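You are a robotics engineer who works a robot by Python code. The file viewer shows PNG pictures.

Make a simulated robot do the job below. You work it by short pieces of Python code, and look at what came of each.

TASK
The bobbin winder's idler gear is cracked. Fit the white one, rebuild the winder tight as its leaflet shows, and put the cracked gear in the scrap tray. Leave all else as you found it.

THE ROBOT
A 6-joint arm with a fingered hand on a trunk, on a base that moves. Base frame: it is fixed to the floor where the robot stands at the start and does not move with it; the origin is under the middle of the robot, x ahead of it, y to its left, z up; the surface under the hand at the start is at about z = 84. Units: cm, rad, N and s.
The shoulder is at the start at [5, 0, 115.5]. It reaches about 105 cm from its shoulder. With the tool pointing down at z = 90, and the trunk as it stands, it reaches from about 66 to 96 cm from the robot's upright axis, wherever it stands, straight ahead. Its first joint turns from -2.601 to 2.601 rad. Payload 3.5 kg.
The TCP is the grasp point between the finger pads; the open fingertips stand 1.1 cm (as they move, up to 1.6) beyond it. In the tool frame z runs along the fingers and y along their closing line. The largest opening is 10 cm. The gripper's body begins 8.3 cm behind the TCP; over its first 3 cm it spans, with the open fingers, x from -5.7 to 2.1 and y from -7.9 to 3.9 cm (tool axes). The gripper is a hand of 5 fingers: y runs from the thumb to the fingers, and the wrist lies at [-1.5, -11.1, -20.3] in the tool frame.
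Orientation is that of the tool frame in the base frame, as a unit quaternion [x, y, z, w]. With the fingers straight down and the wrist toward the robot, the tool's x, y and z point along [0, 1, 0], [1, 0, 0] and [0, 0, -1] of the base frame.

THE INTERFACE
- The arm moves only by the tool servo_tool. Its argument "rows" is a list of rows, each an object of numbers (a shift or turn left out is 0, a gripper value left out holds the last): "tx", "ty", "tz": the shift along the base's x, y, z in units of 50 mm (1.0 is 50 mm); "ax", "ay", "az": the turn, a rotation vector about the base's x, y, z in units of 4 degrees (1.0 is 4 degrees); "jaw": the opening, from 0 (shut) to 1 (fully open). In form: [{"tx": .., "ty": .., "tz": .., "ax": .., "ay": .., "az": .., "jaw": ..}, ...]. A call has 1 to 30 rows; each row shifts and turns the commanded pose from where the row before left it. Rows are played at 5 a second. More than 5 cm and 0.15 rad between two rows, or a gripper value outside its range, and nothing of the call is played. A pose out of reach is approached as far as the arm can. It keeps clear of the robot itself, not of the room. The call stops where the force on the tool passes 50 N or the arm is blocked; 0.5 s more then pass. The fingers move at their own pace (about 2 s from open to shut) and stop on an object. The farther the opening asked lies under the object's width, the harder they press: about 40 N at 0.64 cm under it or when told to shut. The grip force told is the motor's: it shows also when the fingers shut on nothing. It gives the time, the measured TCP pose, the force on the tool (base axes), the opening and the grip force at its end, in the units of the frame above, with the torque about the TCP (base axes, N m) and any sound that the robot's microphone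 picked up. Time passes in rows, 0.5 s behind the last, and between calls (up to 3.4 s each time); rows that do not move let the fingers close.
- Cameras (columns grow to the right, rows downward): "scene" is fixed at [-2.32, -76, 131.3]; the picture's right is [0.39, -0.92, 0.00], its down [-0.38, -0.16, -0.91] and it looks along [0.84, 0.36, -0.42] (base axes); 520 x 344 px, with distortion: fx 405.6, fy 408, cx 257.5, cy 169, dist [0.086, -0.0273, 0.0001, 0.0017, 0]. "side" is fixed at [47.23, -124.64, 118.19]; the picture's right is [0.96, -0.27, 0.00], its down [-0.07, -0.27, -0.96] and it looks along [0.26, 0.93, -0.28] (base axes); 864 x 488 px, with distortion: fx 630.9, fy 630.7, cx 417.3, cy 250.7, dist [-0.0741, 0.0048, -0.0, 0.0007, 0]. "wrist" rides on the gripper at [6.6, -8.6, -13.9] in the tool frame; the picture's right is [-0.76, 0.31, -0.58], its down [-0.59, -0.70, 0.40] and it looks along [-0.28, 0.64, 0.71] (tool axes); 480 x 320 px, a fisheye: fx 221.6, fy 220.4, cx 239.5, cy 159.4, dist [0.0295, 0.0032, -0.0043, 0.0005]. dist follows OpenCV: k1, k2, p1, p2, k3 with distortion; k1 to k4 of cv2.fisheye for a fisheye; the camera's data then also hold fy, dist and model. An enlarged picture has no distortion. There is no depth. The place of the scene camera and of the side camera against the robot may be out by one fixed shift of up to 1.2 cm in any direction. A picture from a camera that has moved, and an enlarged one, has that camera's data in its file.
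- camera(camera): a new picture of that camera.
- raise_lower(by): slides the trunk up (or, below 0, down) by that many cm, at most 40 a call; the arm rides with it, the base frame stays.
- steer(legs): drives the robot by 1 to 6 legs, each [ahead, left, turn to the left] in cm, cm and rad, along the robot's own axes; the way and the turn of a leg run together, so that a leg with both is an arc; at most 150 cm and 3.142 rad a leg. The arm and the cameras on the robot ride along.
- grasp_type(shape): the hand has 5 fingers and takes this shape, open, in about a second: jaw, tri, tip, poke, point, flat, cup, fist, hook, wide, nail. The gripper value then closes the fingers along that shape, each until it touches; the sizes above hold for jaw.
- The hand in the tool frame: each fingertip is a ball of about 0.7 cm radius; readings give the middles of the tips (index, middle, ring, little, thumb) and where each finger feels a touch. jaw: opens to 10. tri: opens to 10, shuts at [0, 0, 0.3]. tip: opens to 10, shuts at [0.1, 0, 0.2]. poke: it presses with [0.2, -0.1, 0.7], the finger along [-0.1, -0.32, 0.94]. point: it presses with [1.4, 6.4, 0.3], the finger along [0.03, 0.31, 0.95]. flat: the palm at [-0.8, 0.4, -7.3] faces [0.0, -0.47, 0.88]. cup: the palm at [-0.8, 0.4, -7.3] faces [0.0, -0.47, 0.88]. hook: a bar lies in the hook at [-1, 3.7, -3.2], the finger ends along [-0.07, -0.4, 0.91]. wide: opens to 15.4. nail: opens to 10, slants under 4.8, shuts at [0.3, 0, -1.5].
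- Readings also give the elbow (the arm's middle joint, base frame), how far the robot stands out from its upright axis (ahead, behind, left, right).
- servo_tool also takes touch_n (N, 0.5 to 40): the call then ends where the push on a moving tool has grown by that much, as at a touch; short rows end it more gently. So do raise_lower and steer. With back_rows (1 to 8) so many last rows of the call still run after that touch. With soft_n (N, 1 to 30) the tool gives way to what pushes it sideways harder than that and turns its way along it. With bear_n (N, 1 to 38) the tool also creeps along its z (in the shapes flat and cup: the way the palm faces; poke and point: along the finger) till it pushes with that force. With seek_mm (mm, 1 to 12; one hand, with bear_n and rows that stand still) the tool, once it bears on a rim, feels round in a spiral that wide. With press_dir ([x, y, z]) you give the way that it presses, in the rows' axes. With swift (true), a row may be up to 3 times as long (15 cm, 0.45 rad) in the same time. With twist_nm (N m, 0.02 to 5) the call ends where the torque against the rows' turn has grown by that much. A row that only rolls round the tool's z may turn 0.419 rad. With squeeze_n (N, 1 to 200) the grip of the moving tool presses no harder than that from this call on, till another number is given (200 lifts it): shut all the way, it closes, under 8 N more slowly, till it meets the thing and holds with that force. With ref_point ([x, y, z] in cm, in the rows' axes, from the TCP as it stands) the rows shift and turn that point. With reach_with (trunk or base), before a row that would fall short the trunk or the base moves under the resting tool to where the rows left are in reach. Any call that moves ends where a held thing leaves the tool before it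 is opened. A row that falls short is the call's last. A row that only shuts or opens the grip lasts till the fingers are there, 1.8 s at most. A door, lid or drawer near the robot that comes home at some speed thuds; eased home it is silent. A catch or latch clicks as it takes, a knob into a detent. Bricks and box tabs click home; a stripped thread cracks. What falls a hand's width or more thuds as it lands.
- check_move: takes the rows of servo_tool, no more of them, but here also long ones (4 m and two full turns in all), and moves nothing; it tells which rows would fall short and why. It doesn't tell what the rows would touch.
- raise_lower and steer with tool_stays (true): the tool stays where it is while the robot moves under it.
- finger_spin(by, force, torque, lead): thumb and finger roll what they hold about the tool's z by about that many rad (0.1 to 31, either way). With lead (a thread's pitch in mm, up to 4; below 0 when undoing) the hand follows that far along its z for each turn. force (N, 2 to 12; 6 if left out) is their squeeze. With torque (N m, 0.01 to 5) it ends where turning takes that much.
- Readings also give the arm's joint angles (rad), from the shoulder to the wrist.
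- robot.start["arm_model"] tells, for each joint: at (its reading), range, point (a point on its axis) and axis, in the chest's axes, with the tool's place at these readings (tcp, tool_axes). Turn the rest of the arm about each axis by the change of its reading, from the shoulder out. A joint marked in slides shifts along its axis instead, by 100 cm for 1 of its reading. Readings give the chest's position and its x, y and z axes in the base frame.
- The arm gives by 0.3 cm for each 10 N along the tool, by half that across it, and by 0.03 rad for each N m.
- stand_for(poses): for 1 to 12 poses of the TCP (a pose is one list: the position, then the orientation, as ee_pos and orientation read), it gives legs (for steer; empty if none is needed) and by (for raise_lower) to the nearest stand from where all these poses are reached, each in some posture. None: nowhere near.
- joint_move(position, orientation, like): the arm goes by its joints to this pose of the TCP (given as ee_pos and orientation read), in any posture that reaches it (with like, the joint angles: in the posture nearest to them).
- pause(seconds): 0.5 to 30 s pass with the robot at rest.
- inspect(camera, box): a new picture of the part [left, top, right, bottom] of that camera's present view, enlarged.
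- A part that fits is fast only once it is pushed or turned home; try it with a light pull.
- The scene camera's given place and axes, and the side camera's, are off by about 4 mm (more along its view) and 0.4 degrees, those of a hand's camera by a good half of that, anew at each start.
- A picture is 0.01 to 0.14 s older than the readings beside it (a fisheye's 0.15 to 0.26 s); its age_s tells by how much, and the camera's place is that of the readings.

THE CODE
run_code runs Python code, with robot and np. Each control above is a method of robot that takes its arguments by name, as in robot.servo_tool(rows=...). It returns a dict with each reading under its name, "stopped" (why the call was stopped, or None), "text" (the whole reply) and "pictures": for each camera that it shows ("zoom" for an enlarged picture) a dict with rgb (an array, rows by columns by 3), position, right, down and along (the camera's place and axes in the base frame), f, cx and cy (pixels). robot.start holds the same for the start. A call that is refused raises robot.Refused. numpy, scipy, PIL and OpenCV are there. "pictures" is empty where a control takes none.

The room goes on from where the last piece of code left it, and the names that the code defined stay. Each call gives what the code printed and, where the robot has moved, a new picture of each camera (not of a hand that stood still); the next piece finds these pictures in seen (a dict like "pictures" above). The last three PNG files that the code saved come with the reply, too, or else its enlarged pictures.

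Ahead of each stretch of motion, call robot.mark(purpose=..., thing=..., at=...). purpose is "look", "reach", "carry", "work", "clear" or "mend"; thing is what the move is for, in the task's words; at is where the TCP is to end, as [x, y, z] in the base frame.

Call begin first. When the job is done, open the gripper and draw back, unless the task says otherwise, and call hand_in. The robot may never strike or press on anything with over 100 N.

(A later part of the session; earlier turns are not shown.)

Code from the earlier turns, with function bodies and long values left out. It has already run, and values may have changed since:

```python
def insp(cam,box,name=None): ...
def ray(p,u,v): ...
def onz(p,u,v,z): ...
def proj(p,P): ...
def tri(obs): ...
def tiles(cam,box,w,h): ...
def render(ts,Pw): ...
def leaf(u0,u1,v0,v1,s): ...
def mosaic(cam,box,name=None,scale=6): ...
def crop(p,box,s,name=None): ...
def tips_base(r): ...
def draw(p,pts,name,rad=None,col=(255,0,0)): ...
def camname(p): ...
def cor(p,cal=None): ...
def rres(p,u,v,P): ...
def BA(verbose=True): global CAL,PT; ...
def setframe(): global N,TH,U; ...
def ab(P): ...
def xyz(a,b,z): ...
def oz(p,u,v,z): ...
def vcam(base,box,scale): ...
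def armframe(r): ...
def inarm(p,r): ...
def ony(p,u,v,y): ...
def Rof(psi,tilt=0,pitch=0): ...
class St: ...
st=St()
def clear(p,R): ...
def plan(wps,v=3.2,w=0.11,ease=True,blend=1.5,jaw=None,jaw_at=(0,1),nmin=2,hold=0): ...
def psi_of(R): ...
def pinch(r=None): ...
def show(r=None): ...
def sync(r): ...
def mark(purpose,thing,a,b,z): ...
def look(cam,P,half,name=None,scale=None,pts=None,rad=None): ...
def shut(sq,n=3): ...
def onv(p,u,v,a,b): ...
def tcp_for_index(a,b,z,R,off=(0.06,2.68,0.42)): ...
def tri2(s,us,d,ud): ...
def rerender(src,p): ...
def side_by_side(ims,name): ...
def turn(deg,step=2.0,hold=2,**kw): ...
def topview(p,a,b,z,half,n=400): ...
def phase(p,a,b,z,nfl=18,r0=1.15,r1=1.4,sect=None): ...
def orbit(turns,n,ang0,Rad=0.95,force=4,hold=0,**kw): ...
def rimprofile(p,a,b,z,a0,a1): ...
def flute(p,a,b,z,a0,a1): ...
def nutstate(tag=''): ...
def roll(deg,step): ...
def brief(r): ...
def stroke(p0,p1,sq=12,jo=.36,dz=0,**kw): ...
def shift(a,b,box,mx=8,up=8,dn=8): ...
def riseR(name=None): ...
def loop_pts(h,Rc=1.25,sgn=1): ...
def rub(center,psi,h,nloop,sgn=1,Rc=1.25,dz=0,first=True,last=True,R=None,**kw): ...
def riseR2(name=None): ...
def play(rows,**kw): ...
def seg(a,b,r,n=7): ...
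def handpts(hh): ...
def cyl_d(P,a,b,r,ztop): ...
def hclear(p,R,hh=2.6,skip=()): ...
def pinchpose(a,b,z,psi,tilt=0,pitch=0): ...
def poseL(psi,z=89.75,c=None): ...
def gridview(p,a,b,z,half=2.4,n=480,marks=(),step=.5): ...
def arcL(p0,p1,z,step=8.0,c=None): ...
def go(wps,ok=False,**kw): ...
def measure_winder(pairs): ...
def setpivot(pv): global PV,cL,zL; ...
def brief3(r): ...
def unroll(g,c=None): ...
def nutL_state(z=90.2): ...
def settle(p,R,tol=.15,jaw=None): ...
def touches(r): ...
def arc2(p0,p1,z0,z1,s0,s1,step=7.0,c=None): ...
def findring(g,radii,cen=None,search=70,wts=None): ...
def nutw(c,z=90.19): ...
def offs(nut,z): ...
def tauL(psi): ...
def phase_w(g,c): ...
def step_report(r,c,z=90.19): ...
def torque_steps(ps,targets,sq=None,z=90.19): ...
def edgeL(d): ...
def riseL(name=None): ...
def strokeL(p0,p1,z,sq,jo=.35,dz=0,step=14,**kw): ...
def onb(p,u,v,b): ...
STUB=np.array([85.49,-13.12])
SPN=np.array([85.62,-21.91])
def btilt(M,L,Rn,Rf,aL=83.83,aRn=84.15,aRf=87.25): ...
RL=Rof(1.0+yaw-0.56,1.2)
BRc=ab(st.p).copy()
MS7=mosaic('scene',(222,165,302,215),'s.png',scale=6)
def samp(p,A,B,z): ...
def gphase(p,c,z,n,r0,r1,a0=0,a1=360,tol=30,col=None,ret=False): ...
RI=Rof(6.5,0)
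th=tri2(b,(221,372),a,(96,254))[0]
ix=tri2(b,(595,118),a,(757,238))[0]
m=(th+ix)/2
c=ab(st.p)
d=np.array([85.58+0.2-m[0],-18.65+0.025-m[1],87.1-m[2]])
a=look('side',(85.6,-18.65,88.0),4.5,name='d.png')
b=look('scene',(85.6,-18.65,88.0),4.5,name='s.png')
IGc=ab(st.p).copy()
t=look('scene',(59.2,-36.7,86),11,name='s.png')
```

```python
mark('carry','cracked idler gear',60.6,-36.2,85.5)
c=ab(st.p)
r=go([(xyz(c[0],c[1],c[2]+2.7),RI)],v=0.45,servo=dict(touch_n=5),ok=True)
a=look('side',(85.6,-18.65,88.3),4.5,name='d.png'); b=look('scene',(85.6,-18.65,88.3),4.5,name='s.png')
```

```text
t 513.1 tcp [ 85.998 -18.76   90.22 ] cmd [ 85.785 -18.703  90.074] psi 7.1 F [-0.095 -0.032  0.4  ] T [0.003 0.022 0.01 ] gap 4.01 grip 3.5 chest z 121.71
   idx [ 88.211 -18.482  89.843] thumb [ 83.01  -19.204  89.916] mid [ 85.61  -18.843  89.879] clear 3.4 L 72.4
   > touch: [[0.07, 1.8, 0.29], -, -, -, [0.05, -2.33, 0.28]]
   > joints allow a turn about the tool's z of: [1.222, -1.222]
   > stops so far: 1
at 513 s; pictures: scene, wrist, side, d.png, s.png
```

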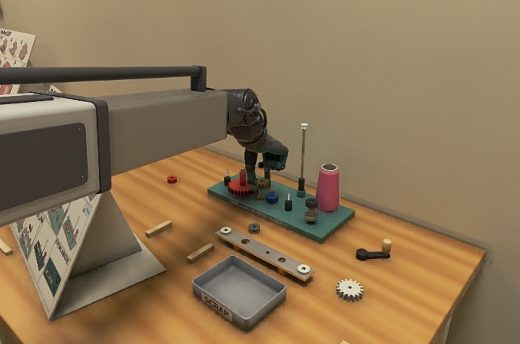

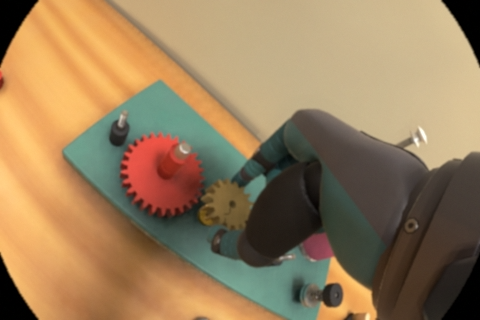

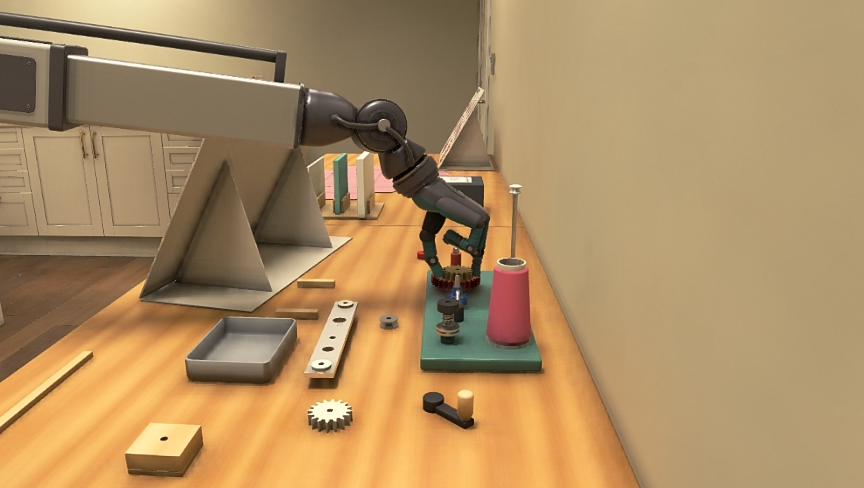

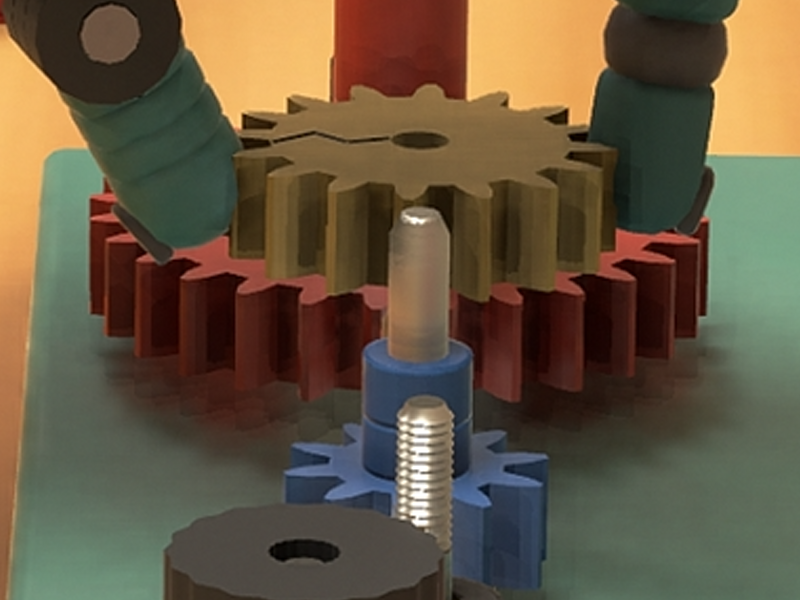

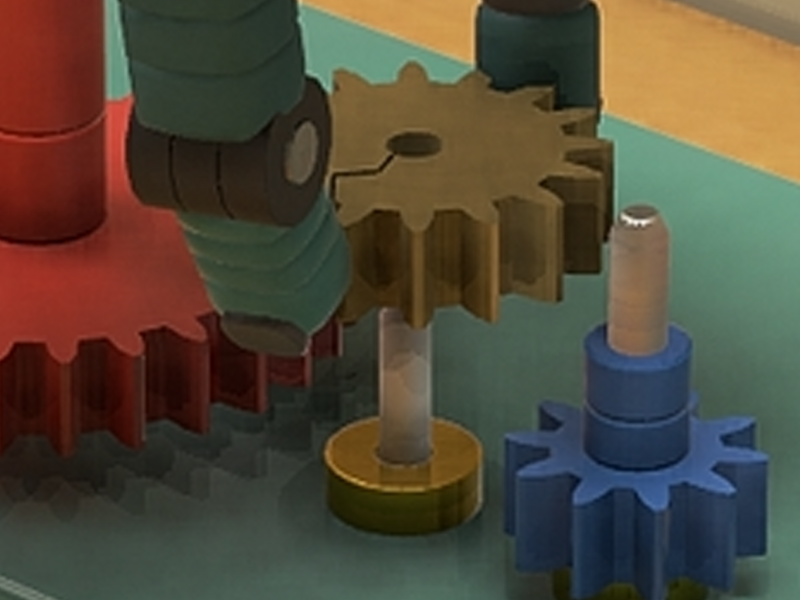

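```python
c=ab(st.p); RT=Rof(50,0)
wps=[(xyz(c[0]-0.6,c[1]+0.1,c[2]+1.0),RI),(xyz(81.5,-19.6,91.6),Rof(10)),(xyz(70,-28.5,90.6),Rof(36)),(xyz(61.6,-35.5,89.6),RT),(xyz(60.6,-36.2,88.2),RT),(xyz(60.6,-36.2,86.4),RT)]
go(wps,v=2.4,blend=1.2,dry=True)
r=go(wps,v=2.4,blend=1.2,servo=dict(squeeze_n=8))
r=go([(xyz(60.6,-36.2,85.0),RT)],v=0.3,ease=False,servo=dict(touch_n=2.0),ok=True)
b=look('scene',(60.3,-36.2,86),8,name='s.png')
```

```text
DRY rows 19 min clear 3.1 L 50.5..72.3
every row is in reach
t 517.4 tcp [ 60.509 -36.209  86.68 ] cmd [ 60.594 -36.19   86.424] psi 50.4 F [ 0.443 -0.062 -1.   ] T [ 0.016 -0.016  0.01 ] gap 3.93 grip 3.7 chest z 121.8
   idx [ 61.928 -34.488  86.305] thumb [ 58.598 -38.469  86.293] mid [ 60.263 -36.478  86.299] clear 18.9 L 50.9
   > touch: [[-0.01, 1.95, 0.28], -, -, -, [-0.01, -2.46, 0.29]]
   > joints allow a turn about the tool's z of: [0.175, -2.094]
   > stops so far: 1
t 519.0 tcp [ 60.677 -36.364  85.63 ] cmd [ 60.594 -36.19   85.634] psi 50.4 F [0.631 0.634 0.6  ] T [ 0.016 -0.016  0.01 ] gap 4.06 grip 4.3 chest z 121.8
   idx [ 62.188 -34.563  85.345] thumb [ 58.91  -38.717  85.302] mid [ 60.549 -36.64   85.324] clear 19.2 L 51.4
   > touch: [[-0.04, 1.91, 0.21], -, -, -, [-0.09, -2.44, 0.31]]
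   > joints allow a turn about the tool's z of: [0.349, -2.094]
   > stops so far: 1
   > stopped in row 5: the force on the tool changed by as much as was asked; the commanded pose now lies on the row's line, as far along as the tool got
at 519 s; pictures: scene, wrist, side, s.png
```

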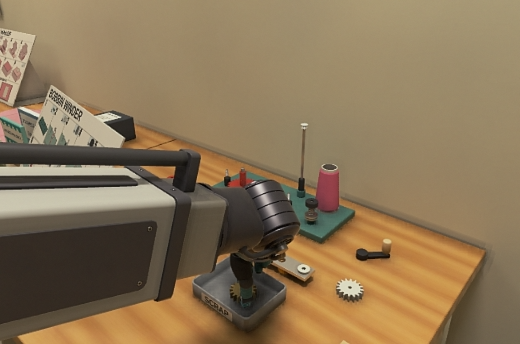

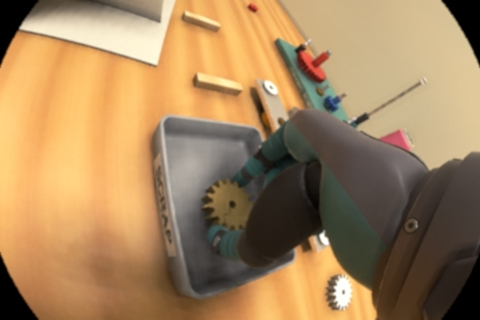

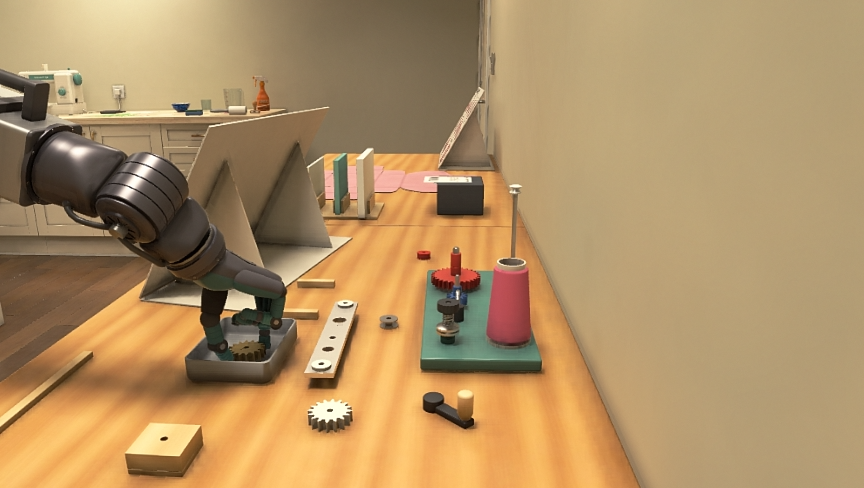

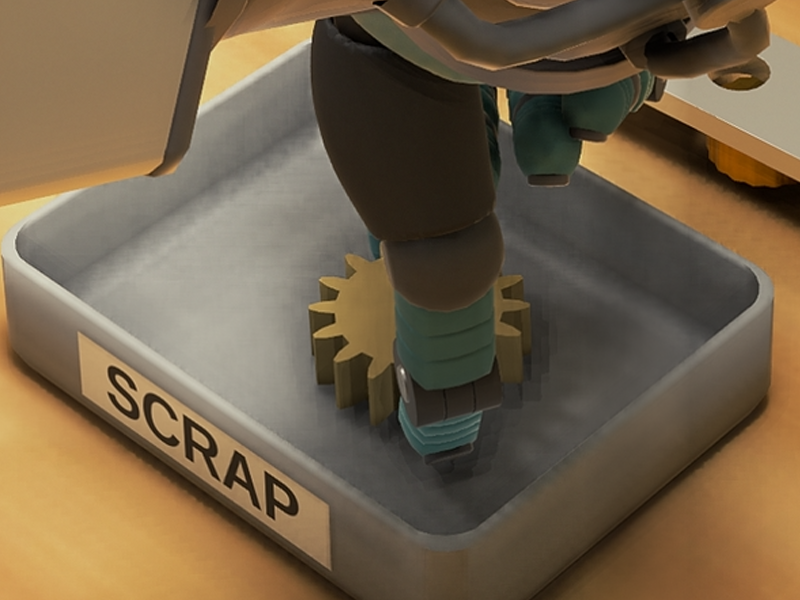

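```python
c=ab(st.p)
mark('clear','cracked idler gear',c[0],c[1],89.3)
play([dict(jaw=0.5),dict(jaw=0.56)],quiet=True)
WG=np.array([72.98,-49.04]); RW=Rof(13.6,0)
yv=np.array([np.cos(np.radians(14)),np.sin(np.radians(14))]); g=WG+0.22*yv
mark('reach','white gear',g[0],g[1],85.35)
wps=[(xyz(c[0],c[1],88.6),RT),(xyz(63.5,-38.8,90.3),Rof(42)),(xyz(g[0]-1.5,g[1]+1.4,89.8),Rof(17)),(xyz(g[0],g[1],88.3),RW),(xyz(g[0],g[1],86.6),RW)]
go(wps,v=2.4,blend=1.2,dry=True)
r=go(wps,v=2.4,blend=1.2,jaw=0.6,jaw_at=(0.3,0.8),hold=1)
a=look('side',(WG[0],WG[1],85.5),4.8,name='d.png'); b=look('scene',(WG[0],WG[1],85.5),4.8,name='s.png')
print(st.r['fingertips'])
```

```text
DRY rows 13 min clear 18.6 L 50.5..59.7
every row is in reach
t 524.5 tcp [ 73.035 -49.058  86.93 ] cmd [ 73.18  -48.997  86.584] psi 14.0 F [ 0.76  -0.378  0.   ] T [0.016 0.016 0.   ] gap 5.69 grip 0.1 chest z 121.8
   idx [ 76.596 -48.162  86.525] thumb [ 69.336 -49.925  86.574] mid [ 72.966 -49.044  86.55 ] clear 25.8 L 59.4
   > joints allow a turn about the tool's z of: [3.142, -2.443]
   > stops so far: 1
[[0.01, 3.67, 0.42], [-0.88, -1.2, -3.2], [-2.41, -1.7, -4.07], [-3.27, -1.58, -4.91], [0.05, -3.8, 0.34]]
at 524 s; pictures: scene, wrist, side, d.png, s.png
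```

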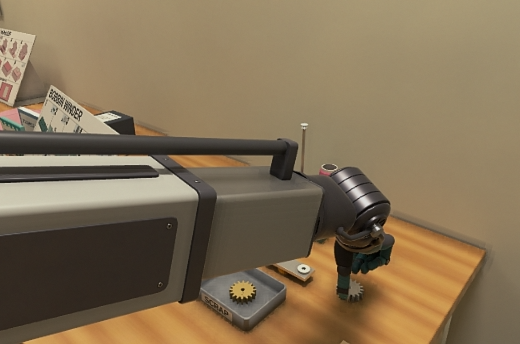

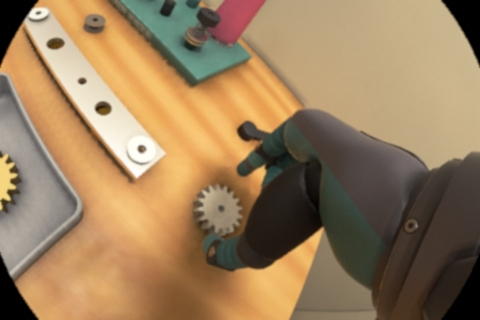

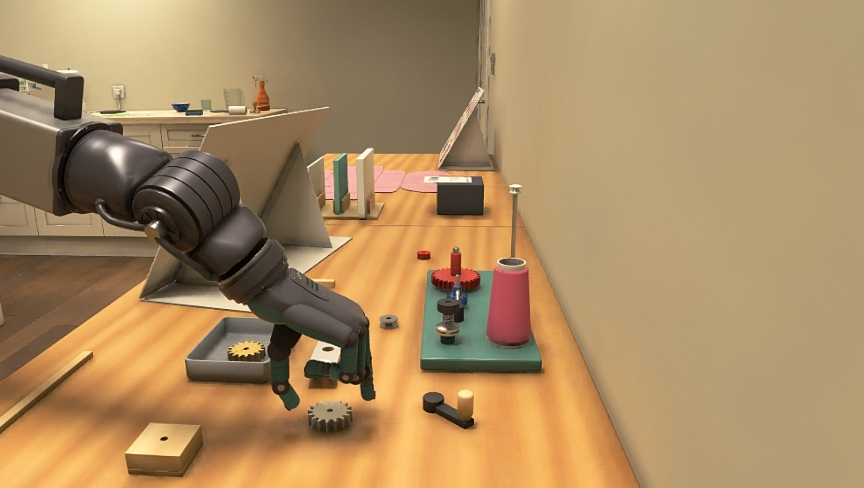

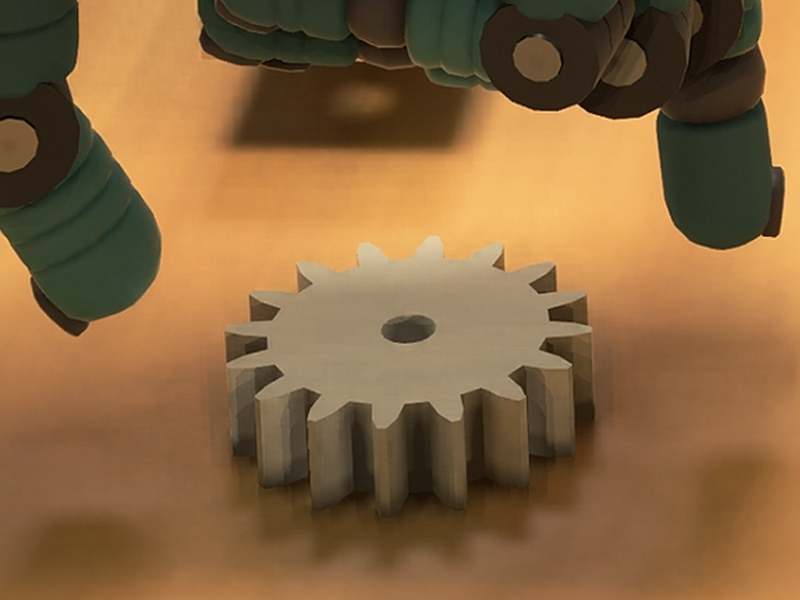

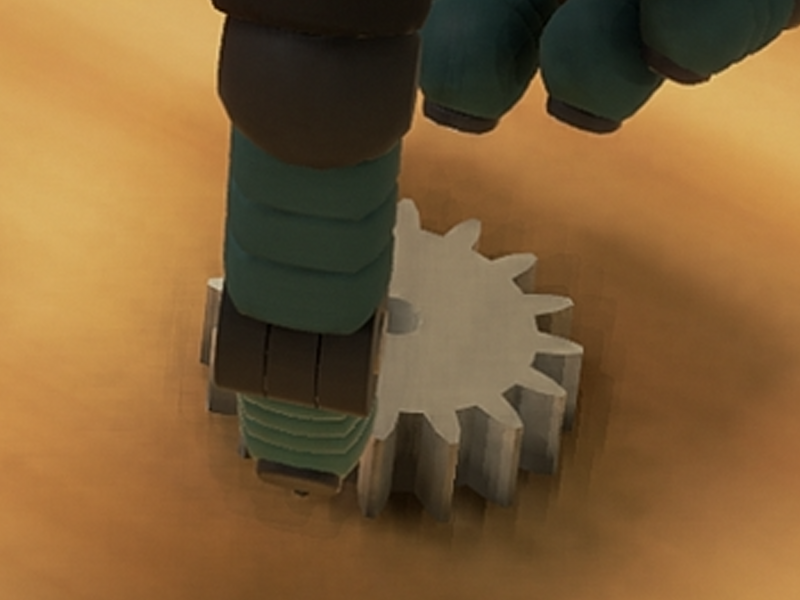

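```python
th=tri2(b,(307,416),a,(97,255))[0]; ix=onb(a,720,194,th[1]+7.47*np.sin(np.radians(14))); print(th,ix,(th+ix)/2)
print('nail',tri2(b,(337,492),a,(78,336)))
m=(th+ix)/2; c=ab(st.p)
g=WG+0.18*yv
d=np.array([g[0]-m[0],g[1]-m[1],84.98-m[2]]); print(d)
r=go([(xyz(*(c+d)),RW)],v=0.4,servo=dict(touch_n=2.5),hold=1,ok=True)
a=look('side',(WG[0],WG[1],85.2),4.8,name='d.png')
```

```text
[ 69.424 -49.823  86.557] [ 76.657 -48.016  86.59 ] [ 73.04  -48.919  86.573]
nail (array([ 69.301, -50.363,  85.812]), [0.02, 0.02])
[ 0.115 -0.077 -1.593]
t 526.0 tcp [ 73.316 -49.048  85.31 ] cmd [ 73.307 -49.06   84.984] psi 14.0 F [-0.855  0.346  0.3  ] T [ 0.006 -0.019 -0.01 ] gap 5.69 grip 0.0 chest z 121.8
   idx [ 76.877 -48.152  84.905] thumb [ 69.618 -49.915  84.954] mid [ 73.247 -49.034  84.93 ] clear 25.8 L 60.1
   > joints allow a turn about the tool's z of: [3.316, -2.618]
   > stops so far: 1
at 526 s; pictures: scene, wrist, side, d.png
```

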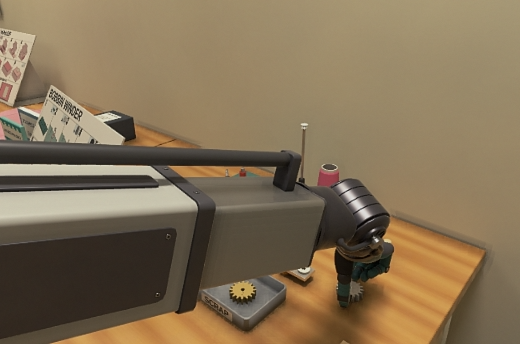

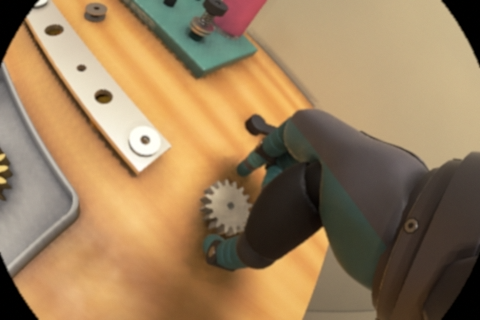

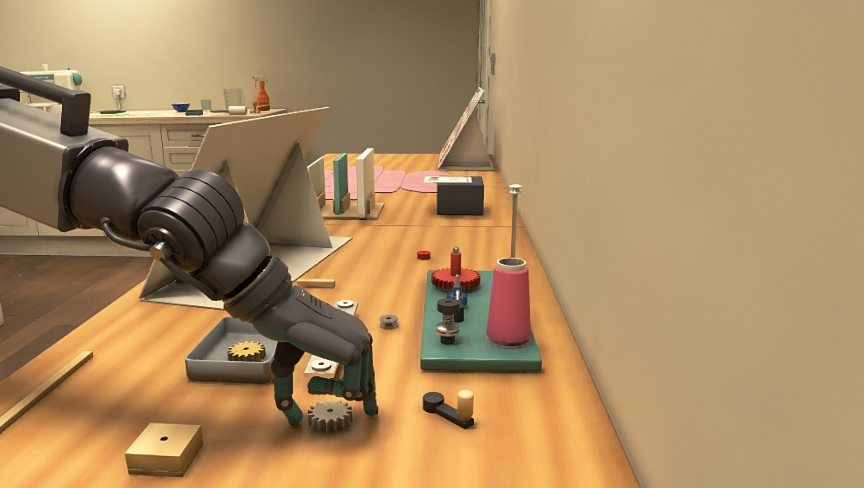

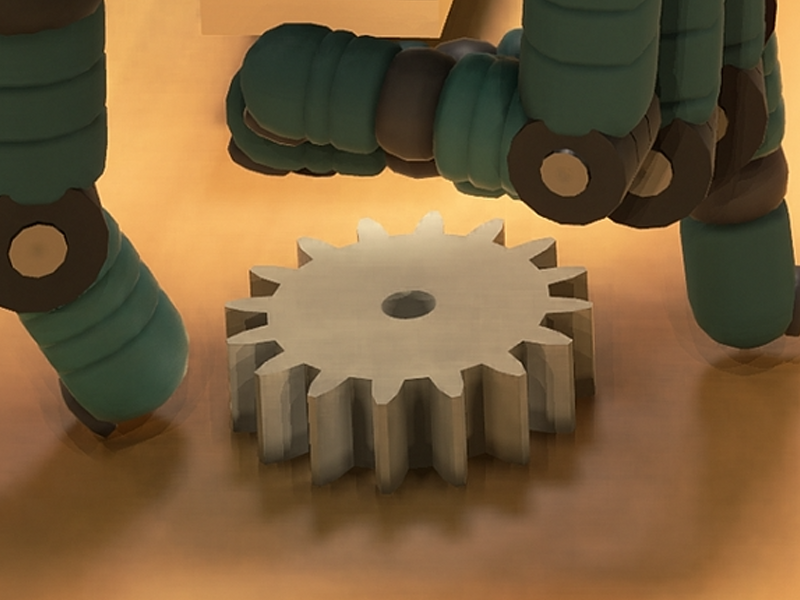

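```python
r=shut(9,3); print(st.r['fingertips'])
c=ab(st.p)
mark('carry','white gear',*IGc)
r=go([(xyz(c[0],c[1],c[2]+1.6),RW)],v=0.6,hold=1)
print(st.r['fingertips'])
a=look('side',(WG[0],WG[1],86.7),4.8,name='d.png'); b=look('scene',(WG[0],WG[1],86.7),4.8,name='s.png')
```

```text
t 528.4 tcp [ 73.297 -49.054  85.33 ] cmd [ 73.307 -49.06   84.984] psi 14.0 F [-0.347 -0.538  0.4  ] T [-0.003  0.009  0.01 ] gap 3.45 grip 9.1 chest z 121.8
   idx [ 75.427 -48.535  84.889] thumb [ 70.528 -49.722  85.008] mid [ 72.977 -49.128  84.949] clear 25.8 L 60.1
   > mean force: [-0.01, -0.02, 0.3]
   > touch: [[0.13, 1.87, 0.25], -, -, -, [-0.02, -2.45, 0.36]]
   > joints allow a turn about the tool's z of: [3.316, -2.618]
   > stops so far: 1
[[-0.01, 2.19, 0.45], [-0.82, -1.55, -4.4], [-2.3, -1.98, -5.0], [-3.19, -1.81, -6.13], [0.02, -2.85, 0.31]]
t 529.8 tcp [ 73.32  -49.057  86.74 ] cmd [ 73.307 -49.06   86.584] psi 14.0 F [0.156 0.791 0.   ] T [-0.032  0.032  0.01 ] gap 3.45 grip 9.0 chest z 121.8
   idx [ 75.449 -48.538  86.299] thumb [ 70.55  -49.725  86.418] mid [ 73.    -49.131  86.359] clear 25.8 L 59.7
   > touch: [[0.09, 1.88, 0.32], -, -, -, [-0.01, -2.49, 0.25]]
   > joints allow a turn about the tool's z of: [3.142, -2.443]
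   > stops so far: 1
[[-0.01, 2.19, 0.45], [-0.8, -1.63, -4.8], [-2.37, -1.94, -5.43], [-3.19, -1.7, -6.26], [0.02, -2.85, 0.31]]
at 530 s; pictures: scene, wrist, side, d.png, s.png
```

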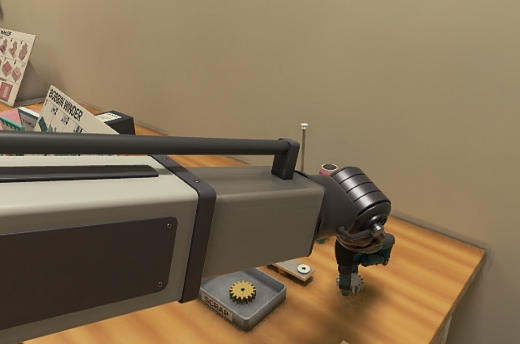

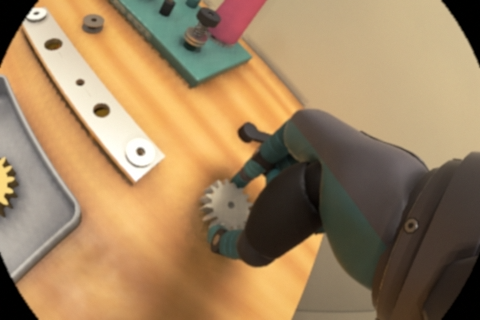

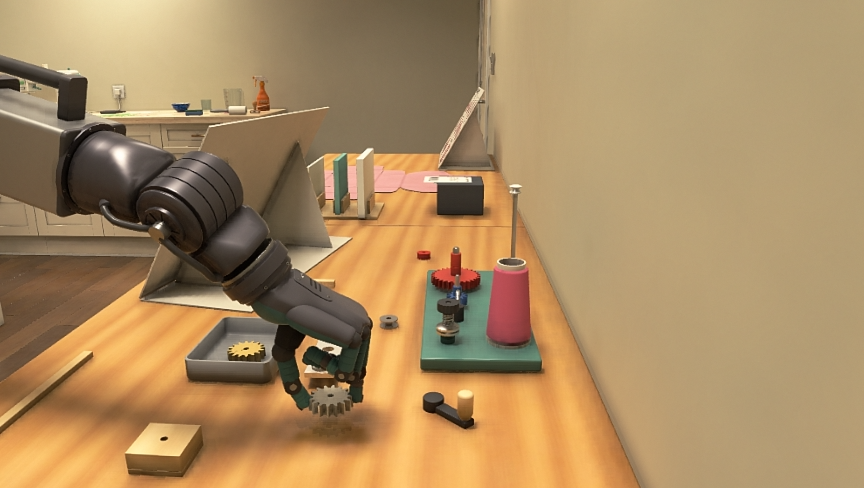

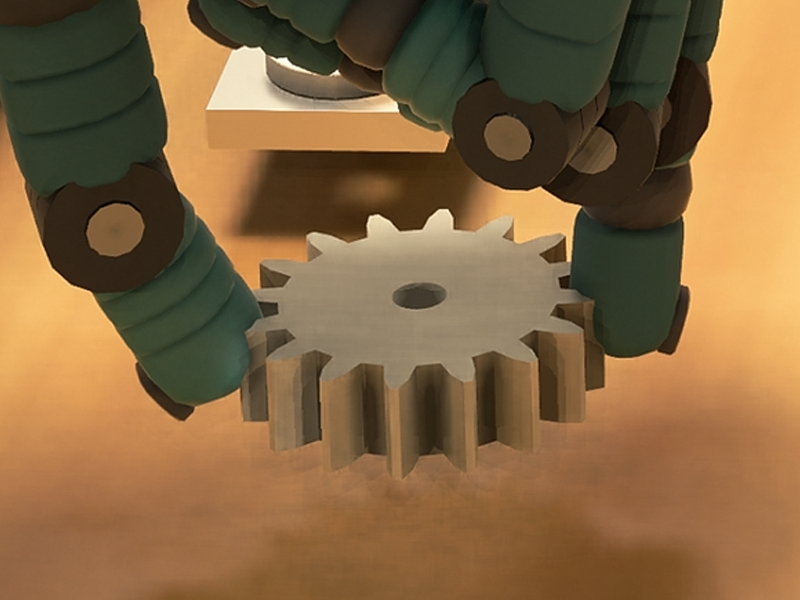

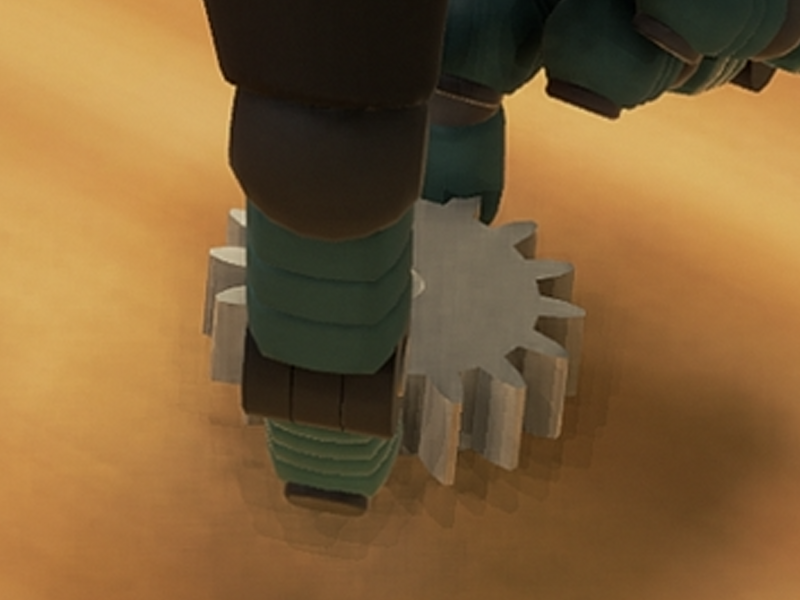

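```python
c=ab(st.p)
wps=[(xyz(c[0]+0.3,c[1]+0.8,89.0),RW),(xyz(77.5,-35,92.6),Rof(11)),(xyz(83.3,-20.5,92.8),Rof(7)),(xyz(85.79,-18.7,91.8),RI),(xyz(85.79,-18.7,89.95),RI)]
go(wps,v=2.6,blend=1.3,dry=True)
r=go(wps,v=2.6,blend=1.3,hold=2)
a=look('side',(85.6,-18.65,88.6),3.6,name='d.png'); b=look('scene',(85.6,-18.65,88.6),3.6,name='s.png')
MS8=mosaic('scene',(222,165,302,215),scale=6); MD8=mosaic('side',(420,255,495,325))
for nm,q in (('scene',MS8),('side',MD8)):
    print(nm,'red',gphase(q,STUB,87.65,28,3.35,3.6),'blue',gphase(q,SPN,87.65,10,1.1,1.35))
```

```text
DRY rows 19 min clear 3.2 L 59.4..72.5
every row is in reach
t 534.8 tcp [ 85.786 -18.694  90.18 ] cmd [ 85.785 -18.703  89.934] psi 7.1 F [0.379 0.127 0.   ] T [-0.006 -0.013  0.02 ] gap 3.43 grip 9.0 chest z 121.82
   idx [ 87.962 -18.432  89.74 ] thumb [ 82.964 -18.926  89.868] mid [ 85.463 -18.679  89.804] clear 3.2 L 72.2
   > mean force: [-0.02, -0.08, -0.47]
   > touch: [[0.08, 1.9, 0.36], -, -, -, [0.08, -2.47, 0.31]]
   > joints allow a turn about the tool's z of: [1.222, -1.222]
   > stops so far: 1
scene red (-4.28, 0.049) blue (11.07, 0.06)
side red (-3.47, 0.038) blue (12.06, 0.116)
at 535 s; pictures: scene, wrist, side, d.png, s.png
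```

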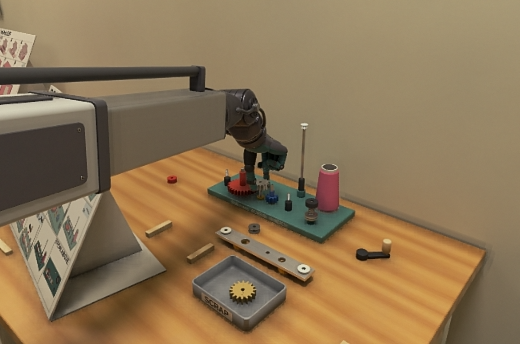

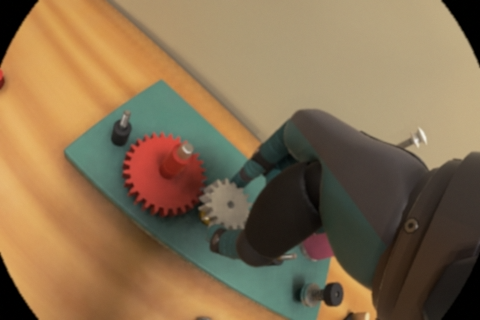

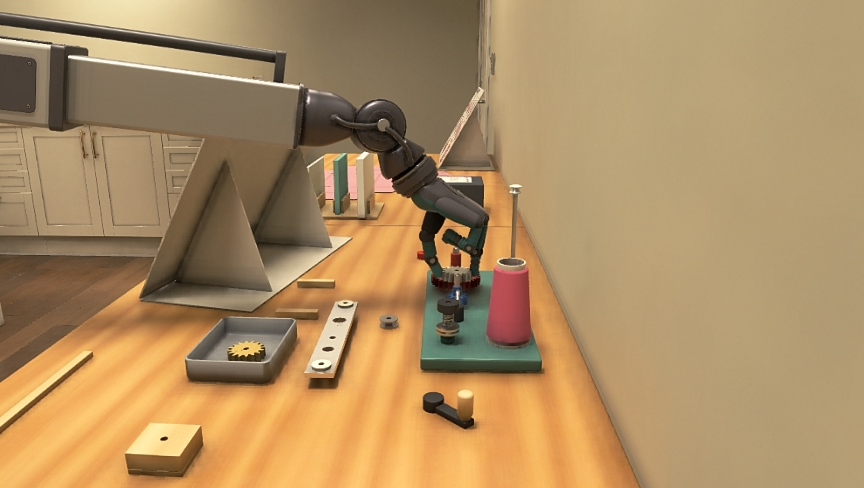

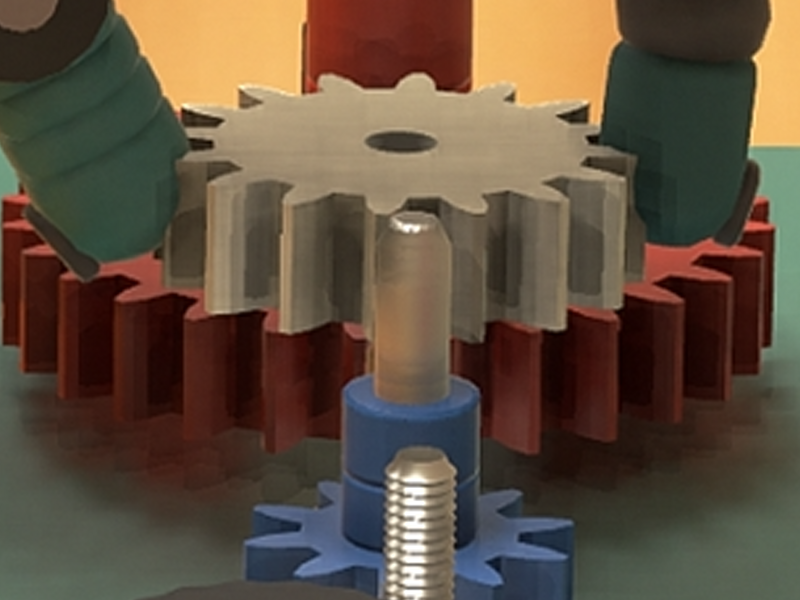

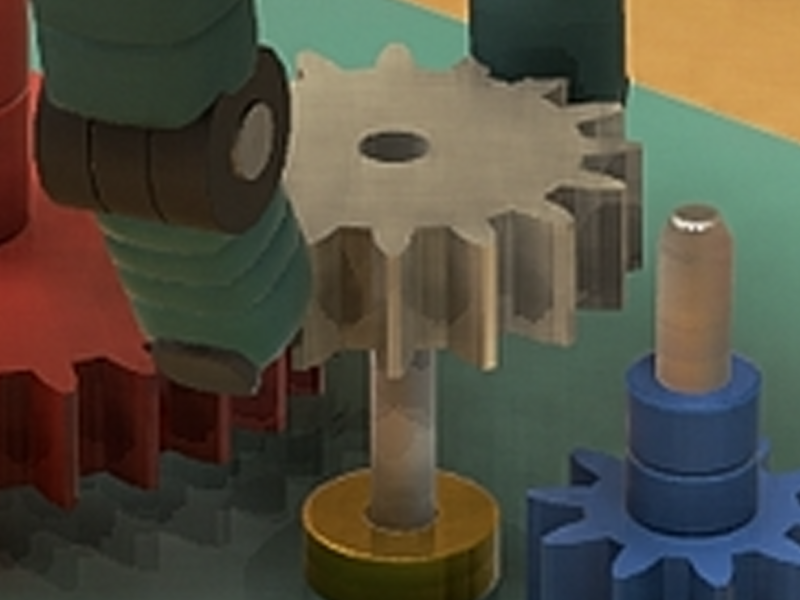

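```python
H=tri2(b,(395,146),a,(401,141)); print('bore',H); H=H[0]
print('spindle',tri2(b,(694,215),a,(413,219)))
print('pin base',oz(b,402,515,86.45),'pin top px',proj(b,xyz(85.58,-18.65,88.4)))
for nm,q in (('scene',b),('side',a)):
    print(nm,'white',gphase(q,H[:2],H[2],16,1.85,2.1,tol=18))
side_by_side([gridview(q,H[0],H[1],H[2],2.8,480) for q in (b,a)],'t.png')
side_by_side([gridview(q,85.58,-18.65,87.65,4.5,600) for q in (MS8,MD8)],'t2.png')
```

```text
bore (array([ 85.54 , -18.558,  90.166]), [0.01, 0.01])
spindle (array([ 85.621, -21.941,  90.557]), [0.0, 0.0])
pin base [ 85.542 -18.648  86.45 ] pin top px [519.967 276.9  ]
scene white (-4.58, 0.066)
side white (-4.84, 0.069)
at 535 s; pictures: t.png, t2.png
```

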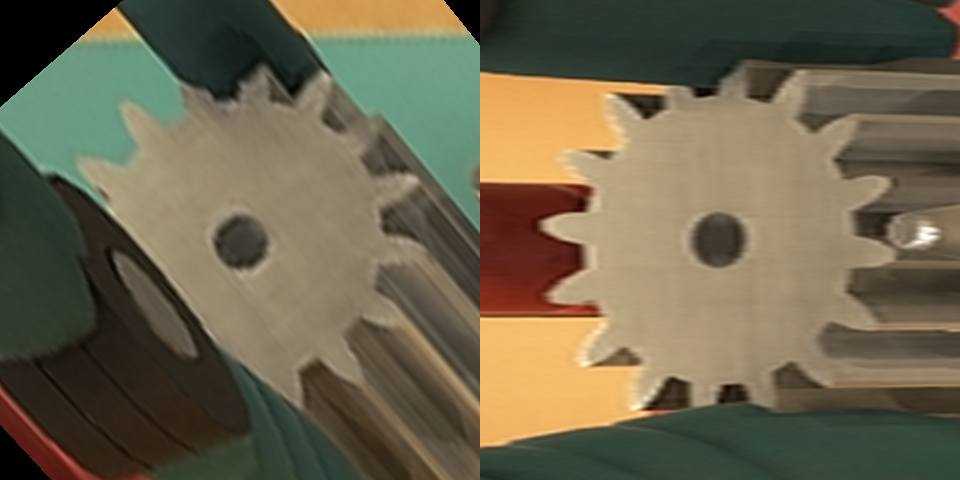

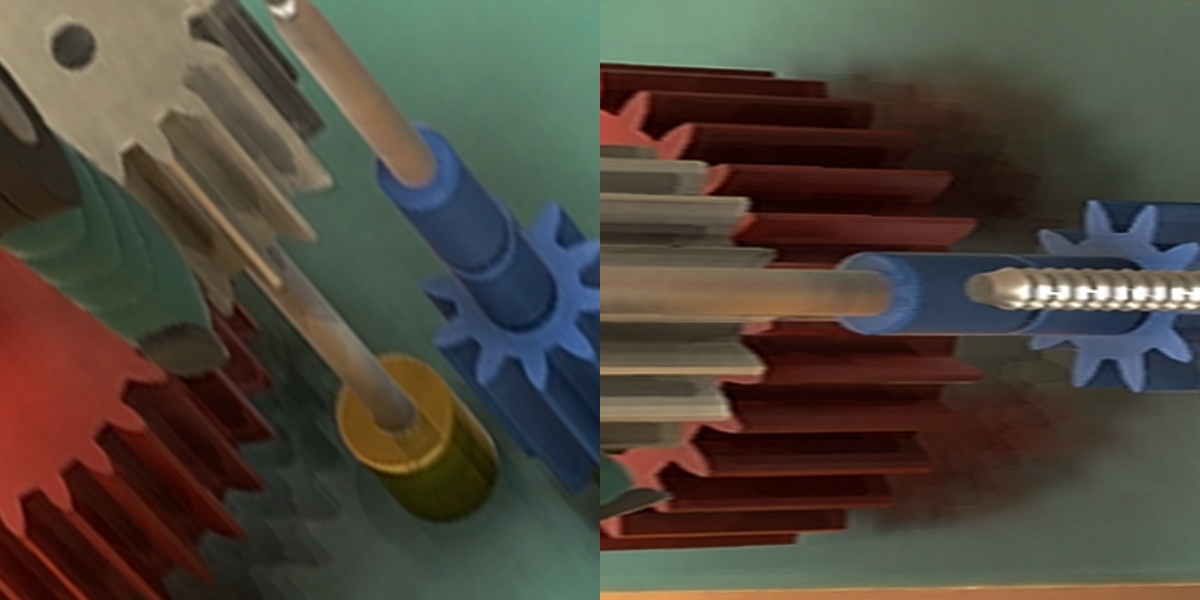

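```python
c=ab(st.p); RI2=Rof(7.3,0)
r=go([(xyz(c[0]+0.04,c[1]-0.09,c[2]-0.35),RI2),(xyz(c[0]+0.04,c[1]-0.09,c[2]-2.7),RI2)],v=0.25,blend=0.2,ease=False,servo=dict(touch_n=2.5),ok=True)
r=robot.pause(seconds=0.5); st.r=r; print(r['text'][:330])
a=look('side',(85.6,-18.65,87.6),3.6,name='d.png'); b=look('scene',(85.6,-18.65,87.6),3.6,name='s.png')
```

```text
t 537.8 tcp [ 85.928 -18.741  87.75 ] cmd [ 85.817 -18.798  87.747] psi 7.6 F [-1.36   0.281 -0.5  ] T [ 0.003 -0.009  0.   ] gap 3.44 grip 8.5 chest z 121.82
   idx [ 88.098 -18.458  87.293] thumb [ 83.106 -18.996  87.46 ] mid [ 85.602 -18.727  87.376] clear 3.4 L 72.8
   > touch: [[0.1, 1.9, 0.3], -, -, -, [0.09, -2.51, 0.29]]
   > joints allow a turn about the tool's z of: [1.222, -1.222]
   > stops so far: 1
   > stopped in row 11: the force on the tool changed by as much as was asked; the commanded pose now lies on the row's line, as far along as the tool got
time: 538.3
ee_pos: [75.46, -45.15, 87.79]
orientation: [0.771, 0.636, 0.001, -0.003]
force: [1.0, 1.1, -1.2]
mean force: [0.71, 1.36, -0.63]
wrist_torque: [0.04, -0.05, 0.02]
finger_gap: 3.44
grip_force: 8.8
shape: tip
fingertips: [[0.02, 2.24, 0.38], [-0.84, -1.62, -4.96], [-2.29, -1.88, -5.47], [-3.19, -1.7, -6.26], [0.12, -2
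at 538 s; pictures: scene, wrist, side, d.png, s.png
```

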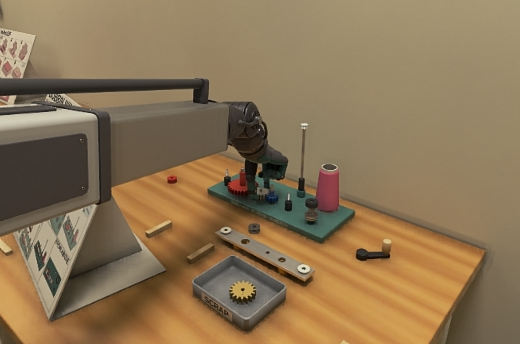

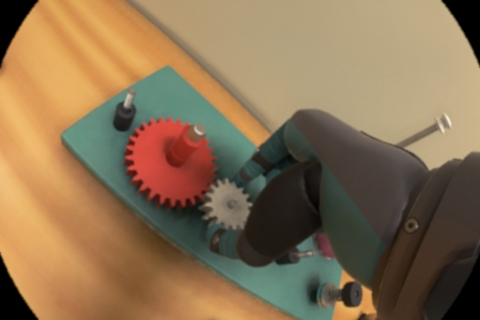

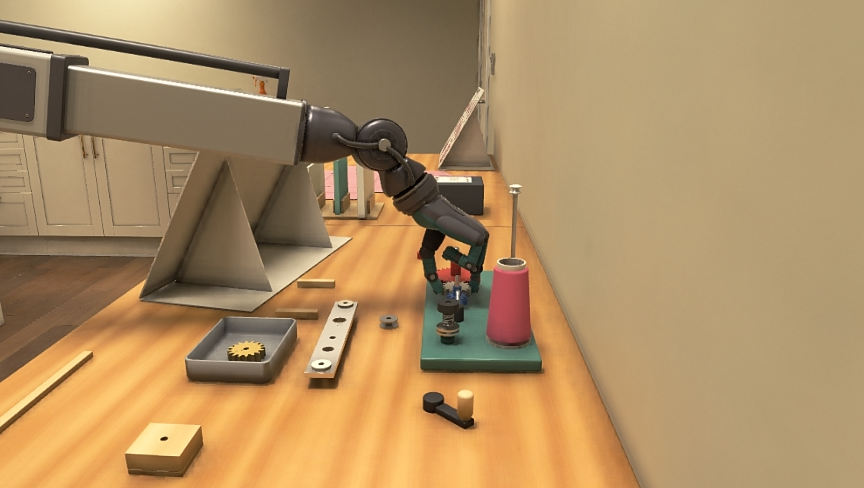

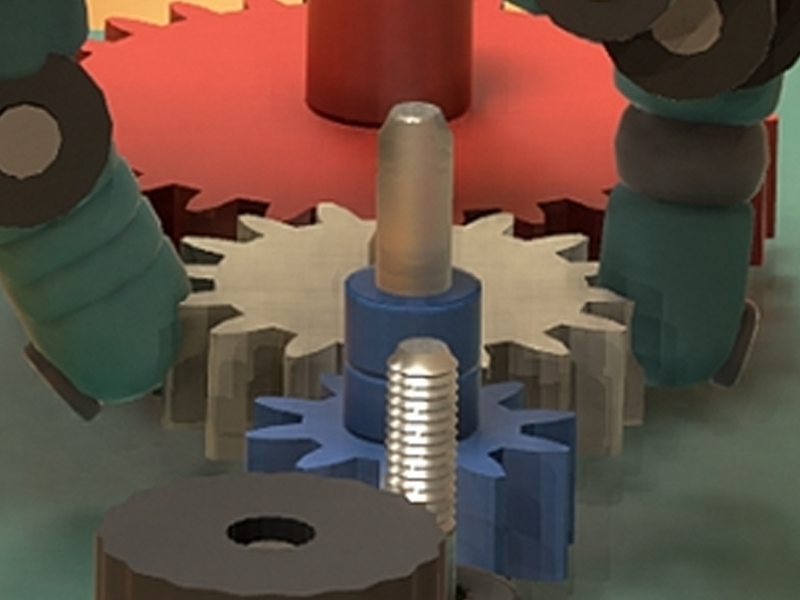

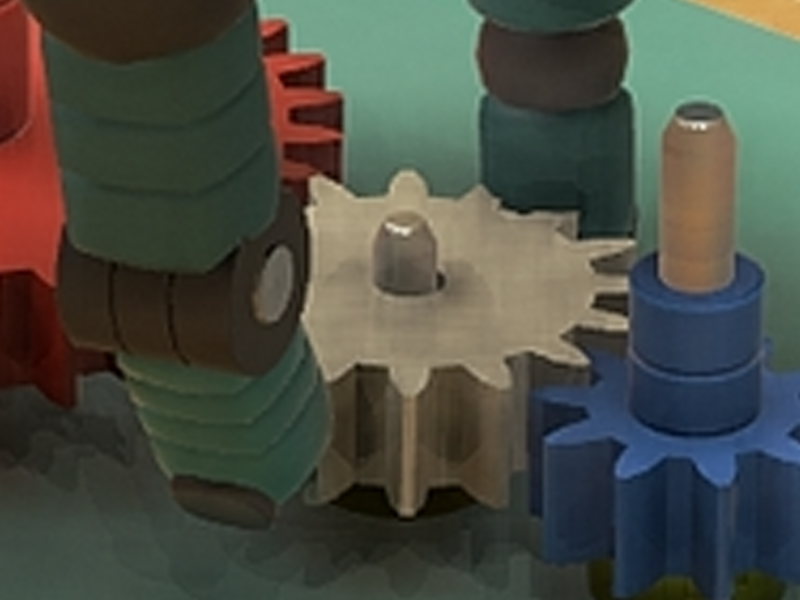

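```python
c=ab(st.p)
r=go([(xyz(c[0],c[1]+0.05,c[2]-0.25),RI2)],v=0.12,ease=False,hold=2,ok=True)
c=ab(st.p)
mark('clear','white gear',c[0],c[1],92)
play([dict(jaw=0.5),dict(jaw=0.56)],quiet=True)
mark('reach','bridge',*BRc)
wps=[(xyz(c[0],c[1],90.5),RI2),(xyz(83.8,-19.6,92.6),RI2),(xyz(73.0,-29.6,91.0),RL),(xyz(BRc[0],BRc[1],89.0),RL),(xyz(BRc[0],BRc[1],87.2),RL)]
r=go(wps,v=2.4,blend=1.0,jaw=0.44,jaw_at=(0.35,0.8),hold=1)
a=look('side',(70.3,-33,86.2),6,name='d.png'); b=look('scene',(70.3,-33,86.2),7,name='s.png')
MD8=mosaic('side',(420,255,495,325),'d2.png')
```

```text
t 539.4 tcp [ 85.777 -18.887  87.65 ] cmd [ 85.801 -18.75   87.497] psi 7.6 F [1.517 0.51  0.3  ] T [ 0.003 -0.009 -0.02 ] gap 3.49 grip 8.8 chest z 121.82
   idx [ 87.971 -18.55   87.219] thumb [ 82.907 -19.309  87.361] mid [ 85.439 -18.93   87.29 ] clear 3.5 L 72.6
   > mean force: [1.62, -0.32, 0.48]
   > touch: [[0.08, 1.96, 0.31], -, -, -, [-0.01, -2.47, 0.28]]
   > joints allow a turn about the tool's z of: [1.222, -1.222]
   > stops so far: 1
t 545.8 tcp [ 70.732 -32.067  87.37 ] cmd [ 70.64  -32.022  87.197] psi 1.9 F [-0.569 -0.191 -0.3  ] T [ 0.009  0.003 -0.01 ] gap 5.35 grip 1.7 chest z 121.72
   idx [ 73.941 -31.929  86.917] thumb [ 67.742 -32.068  87.027] mid [ 70.841 -31.999  86.972] clear 9.2 L 55.7
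   > joints allow a turn about the tool's z of: [2.793, -2.967]
   > stops so far: 1
at 546 s; pictures: scene, wrist, side, d.png, s.png, d2.png
```

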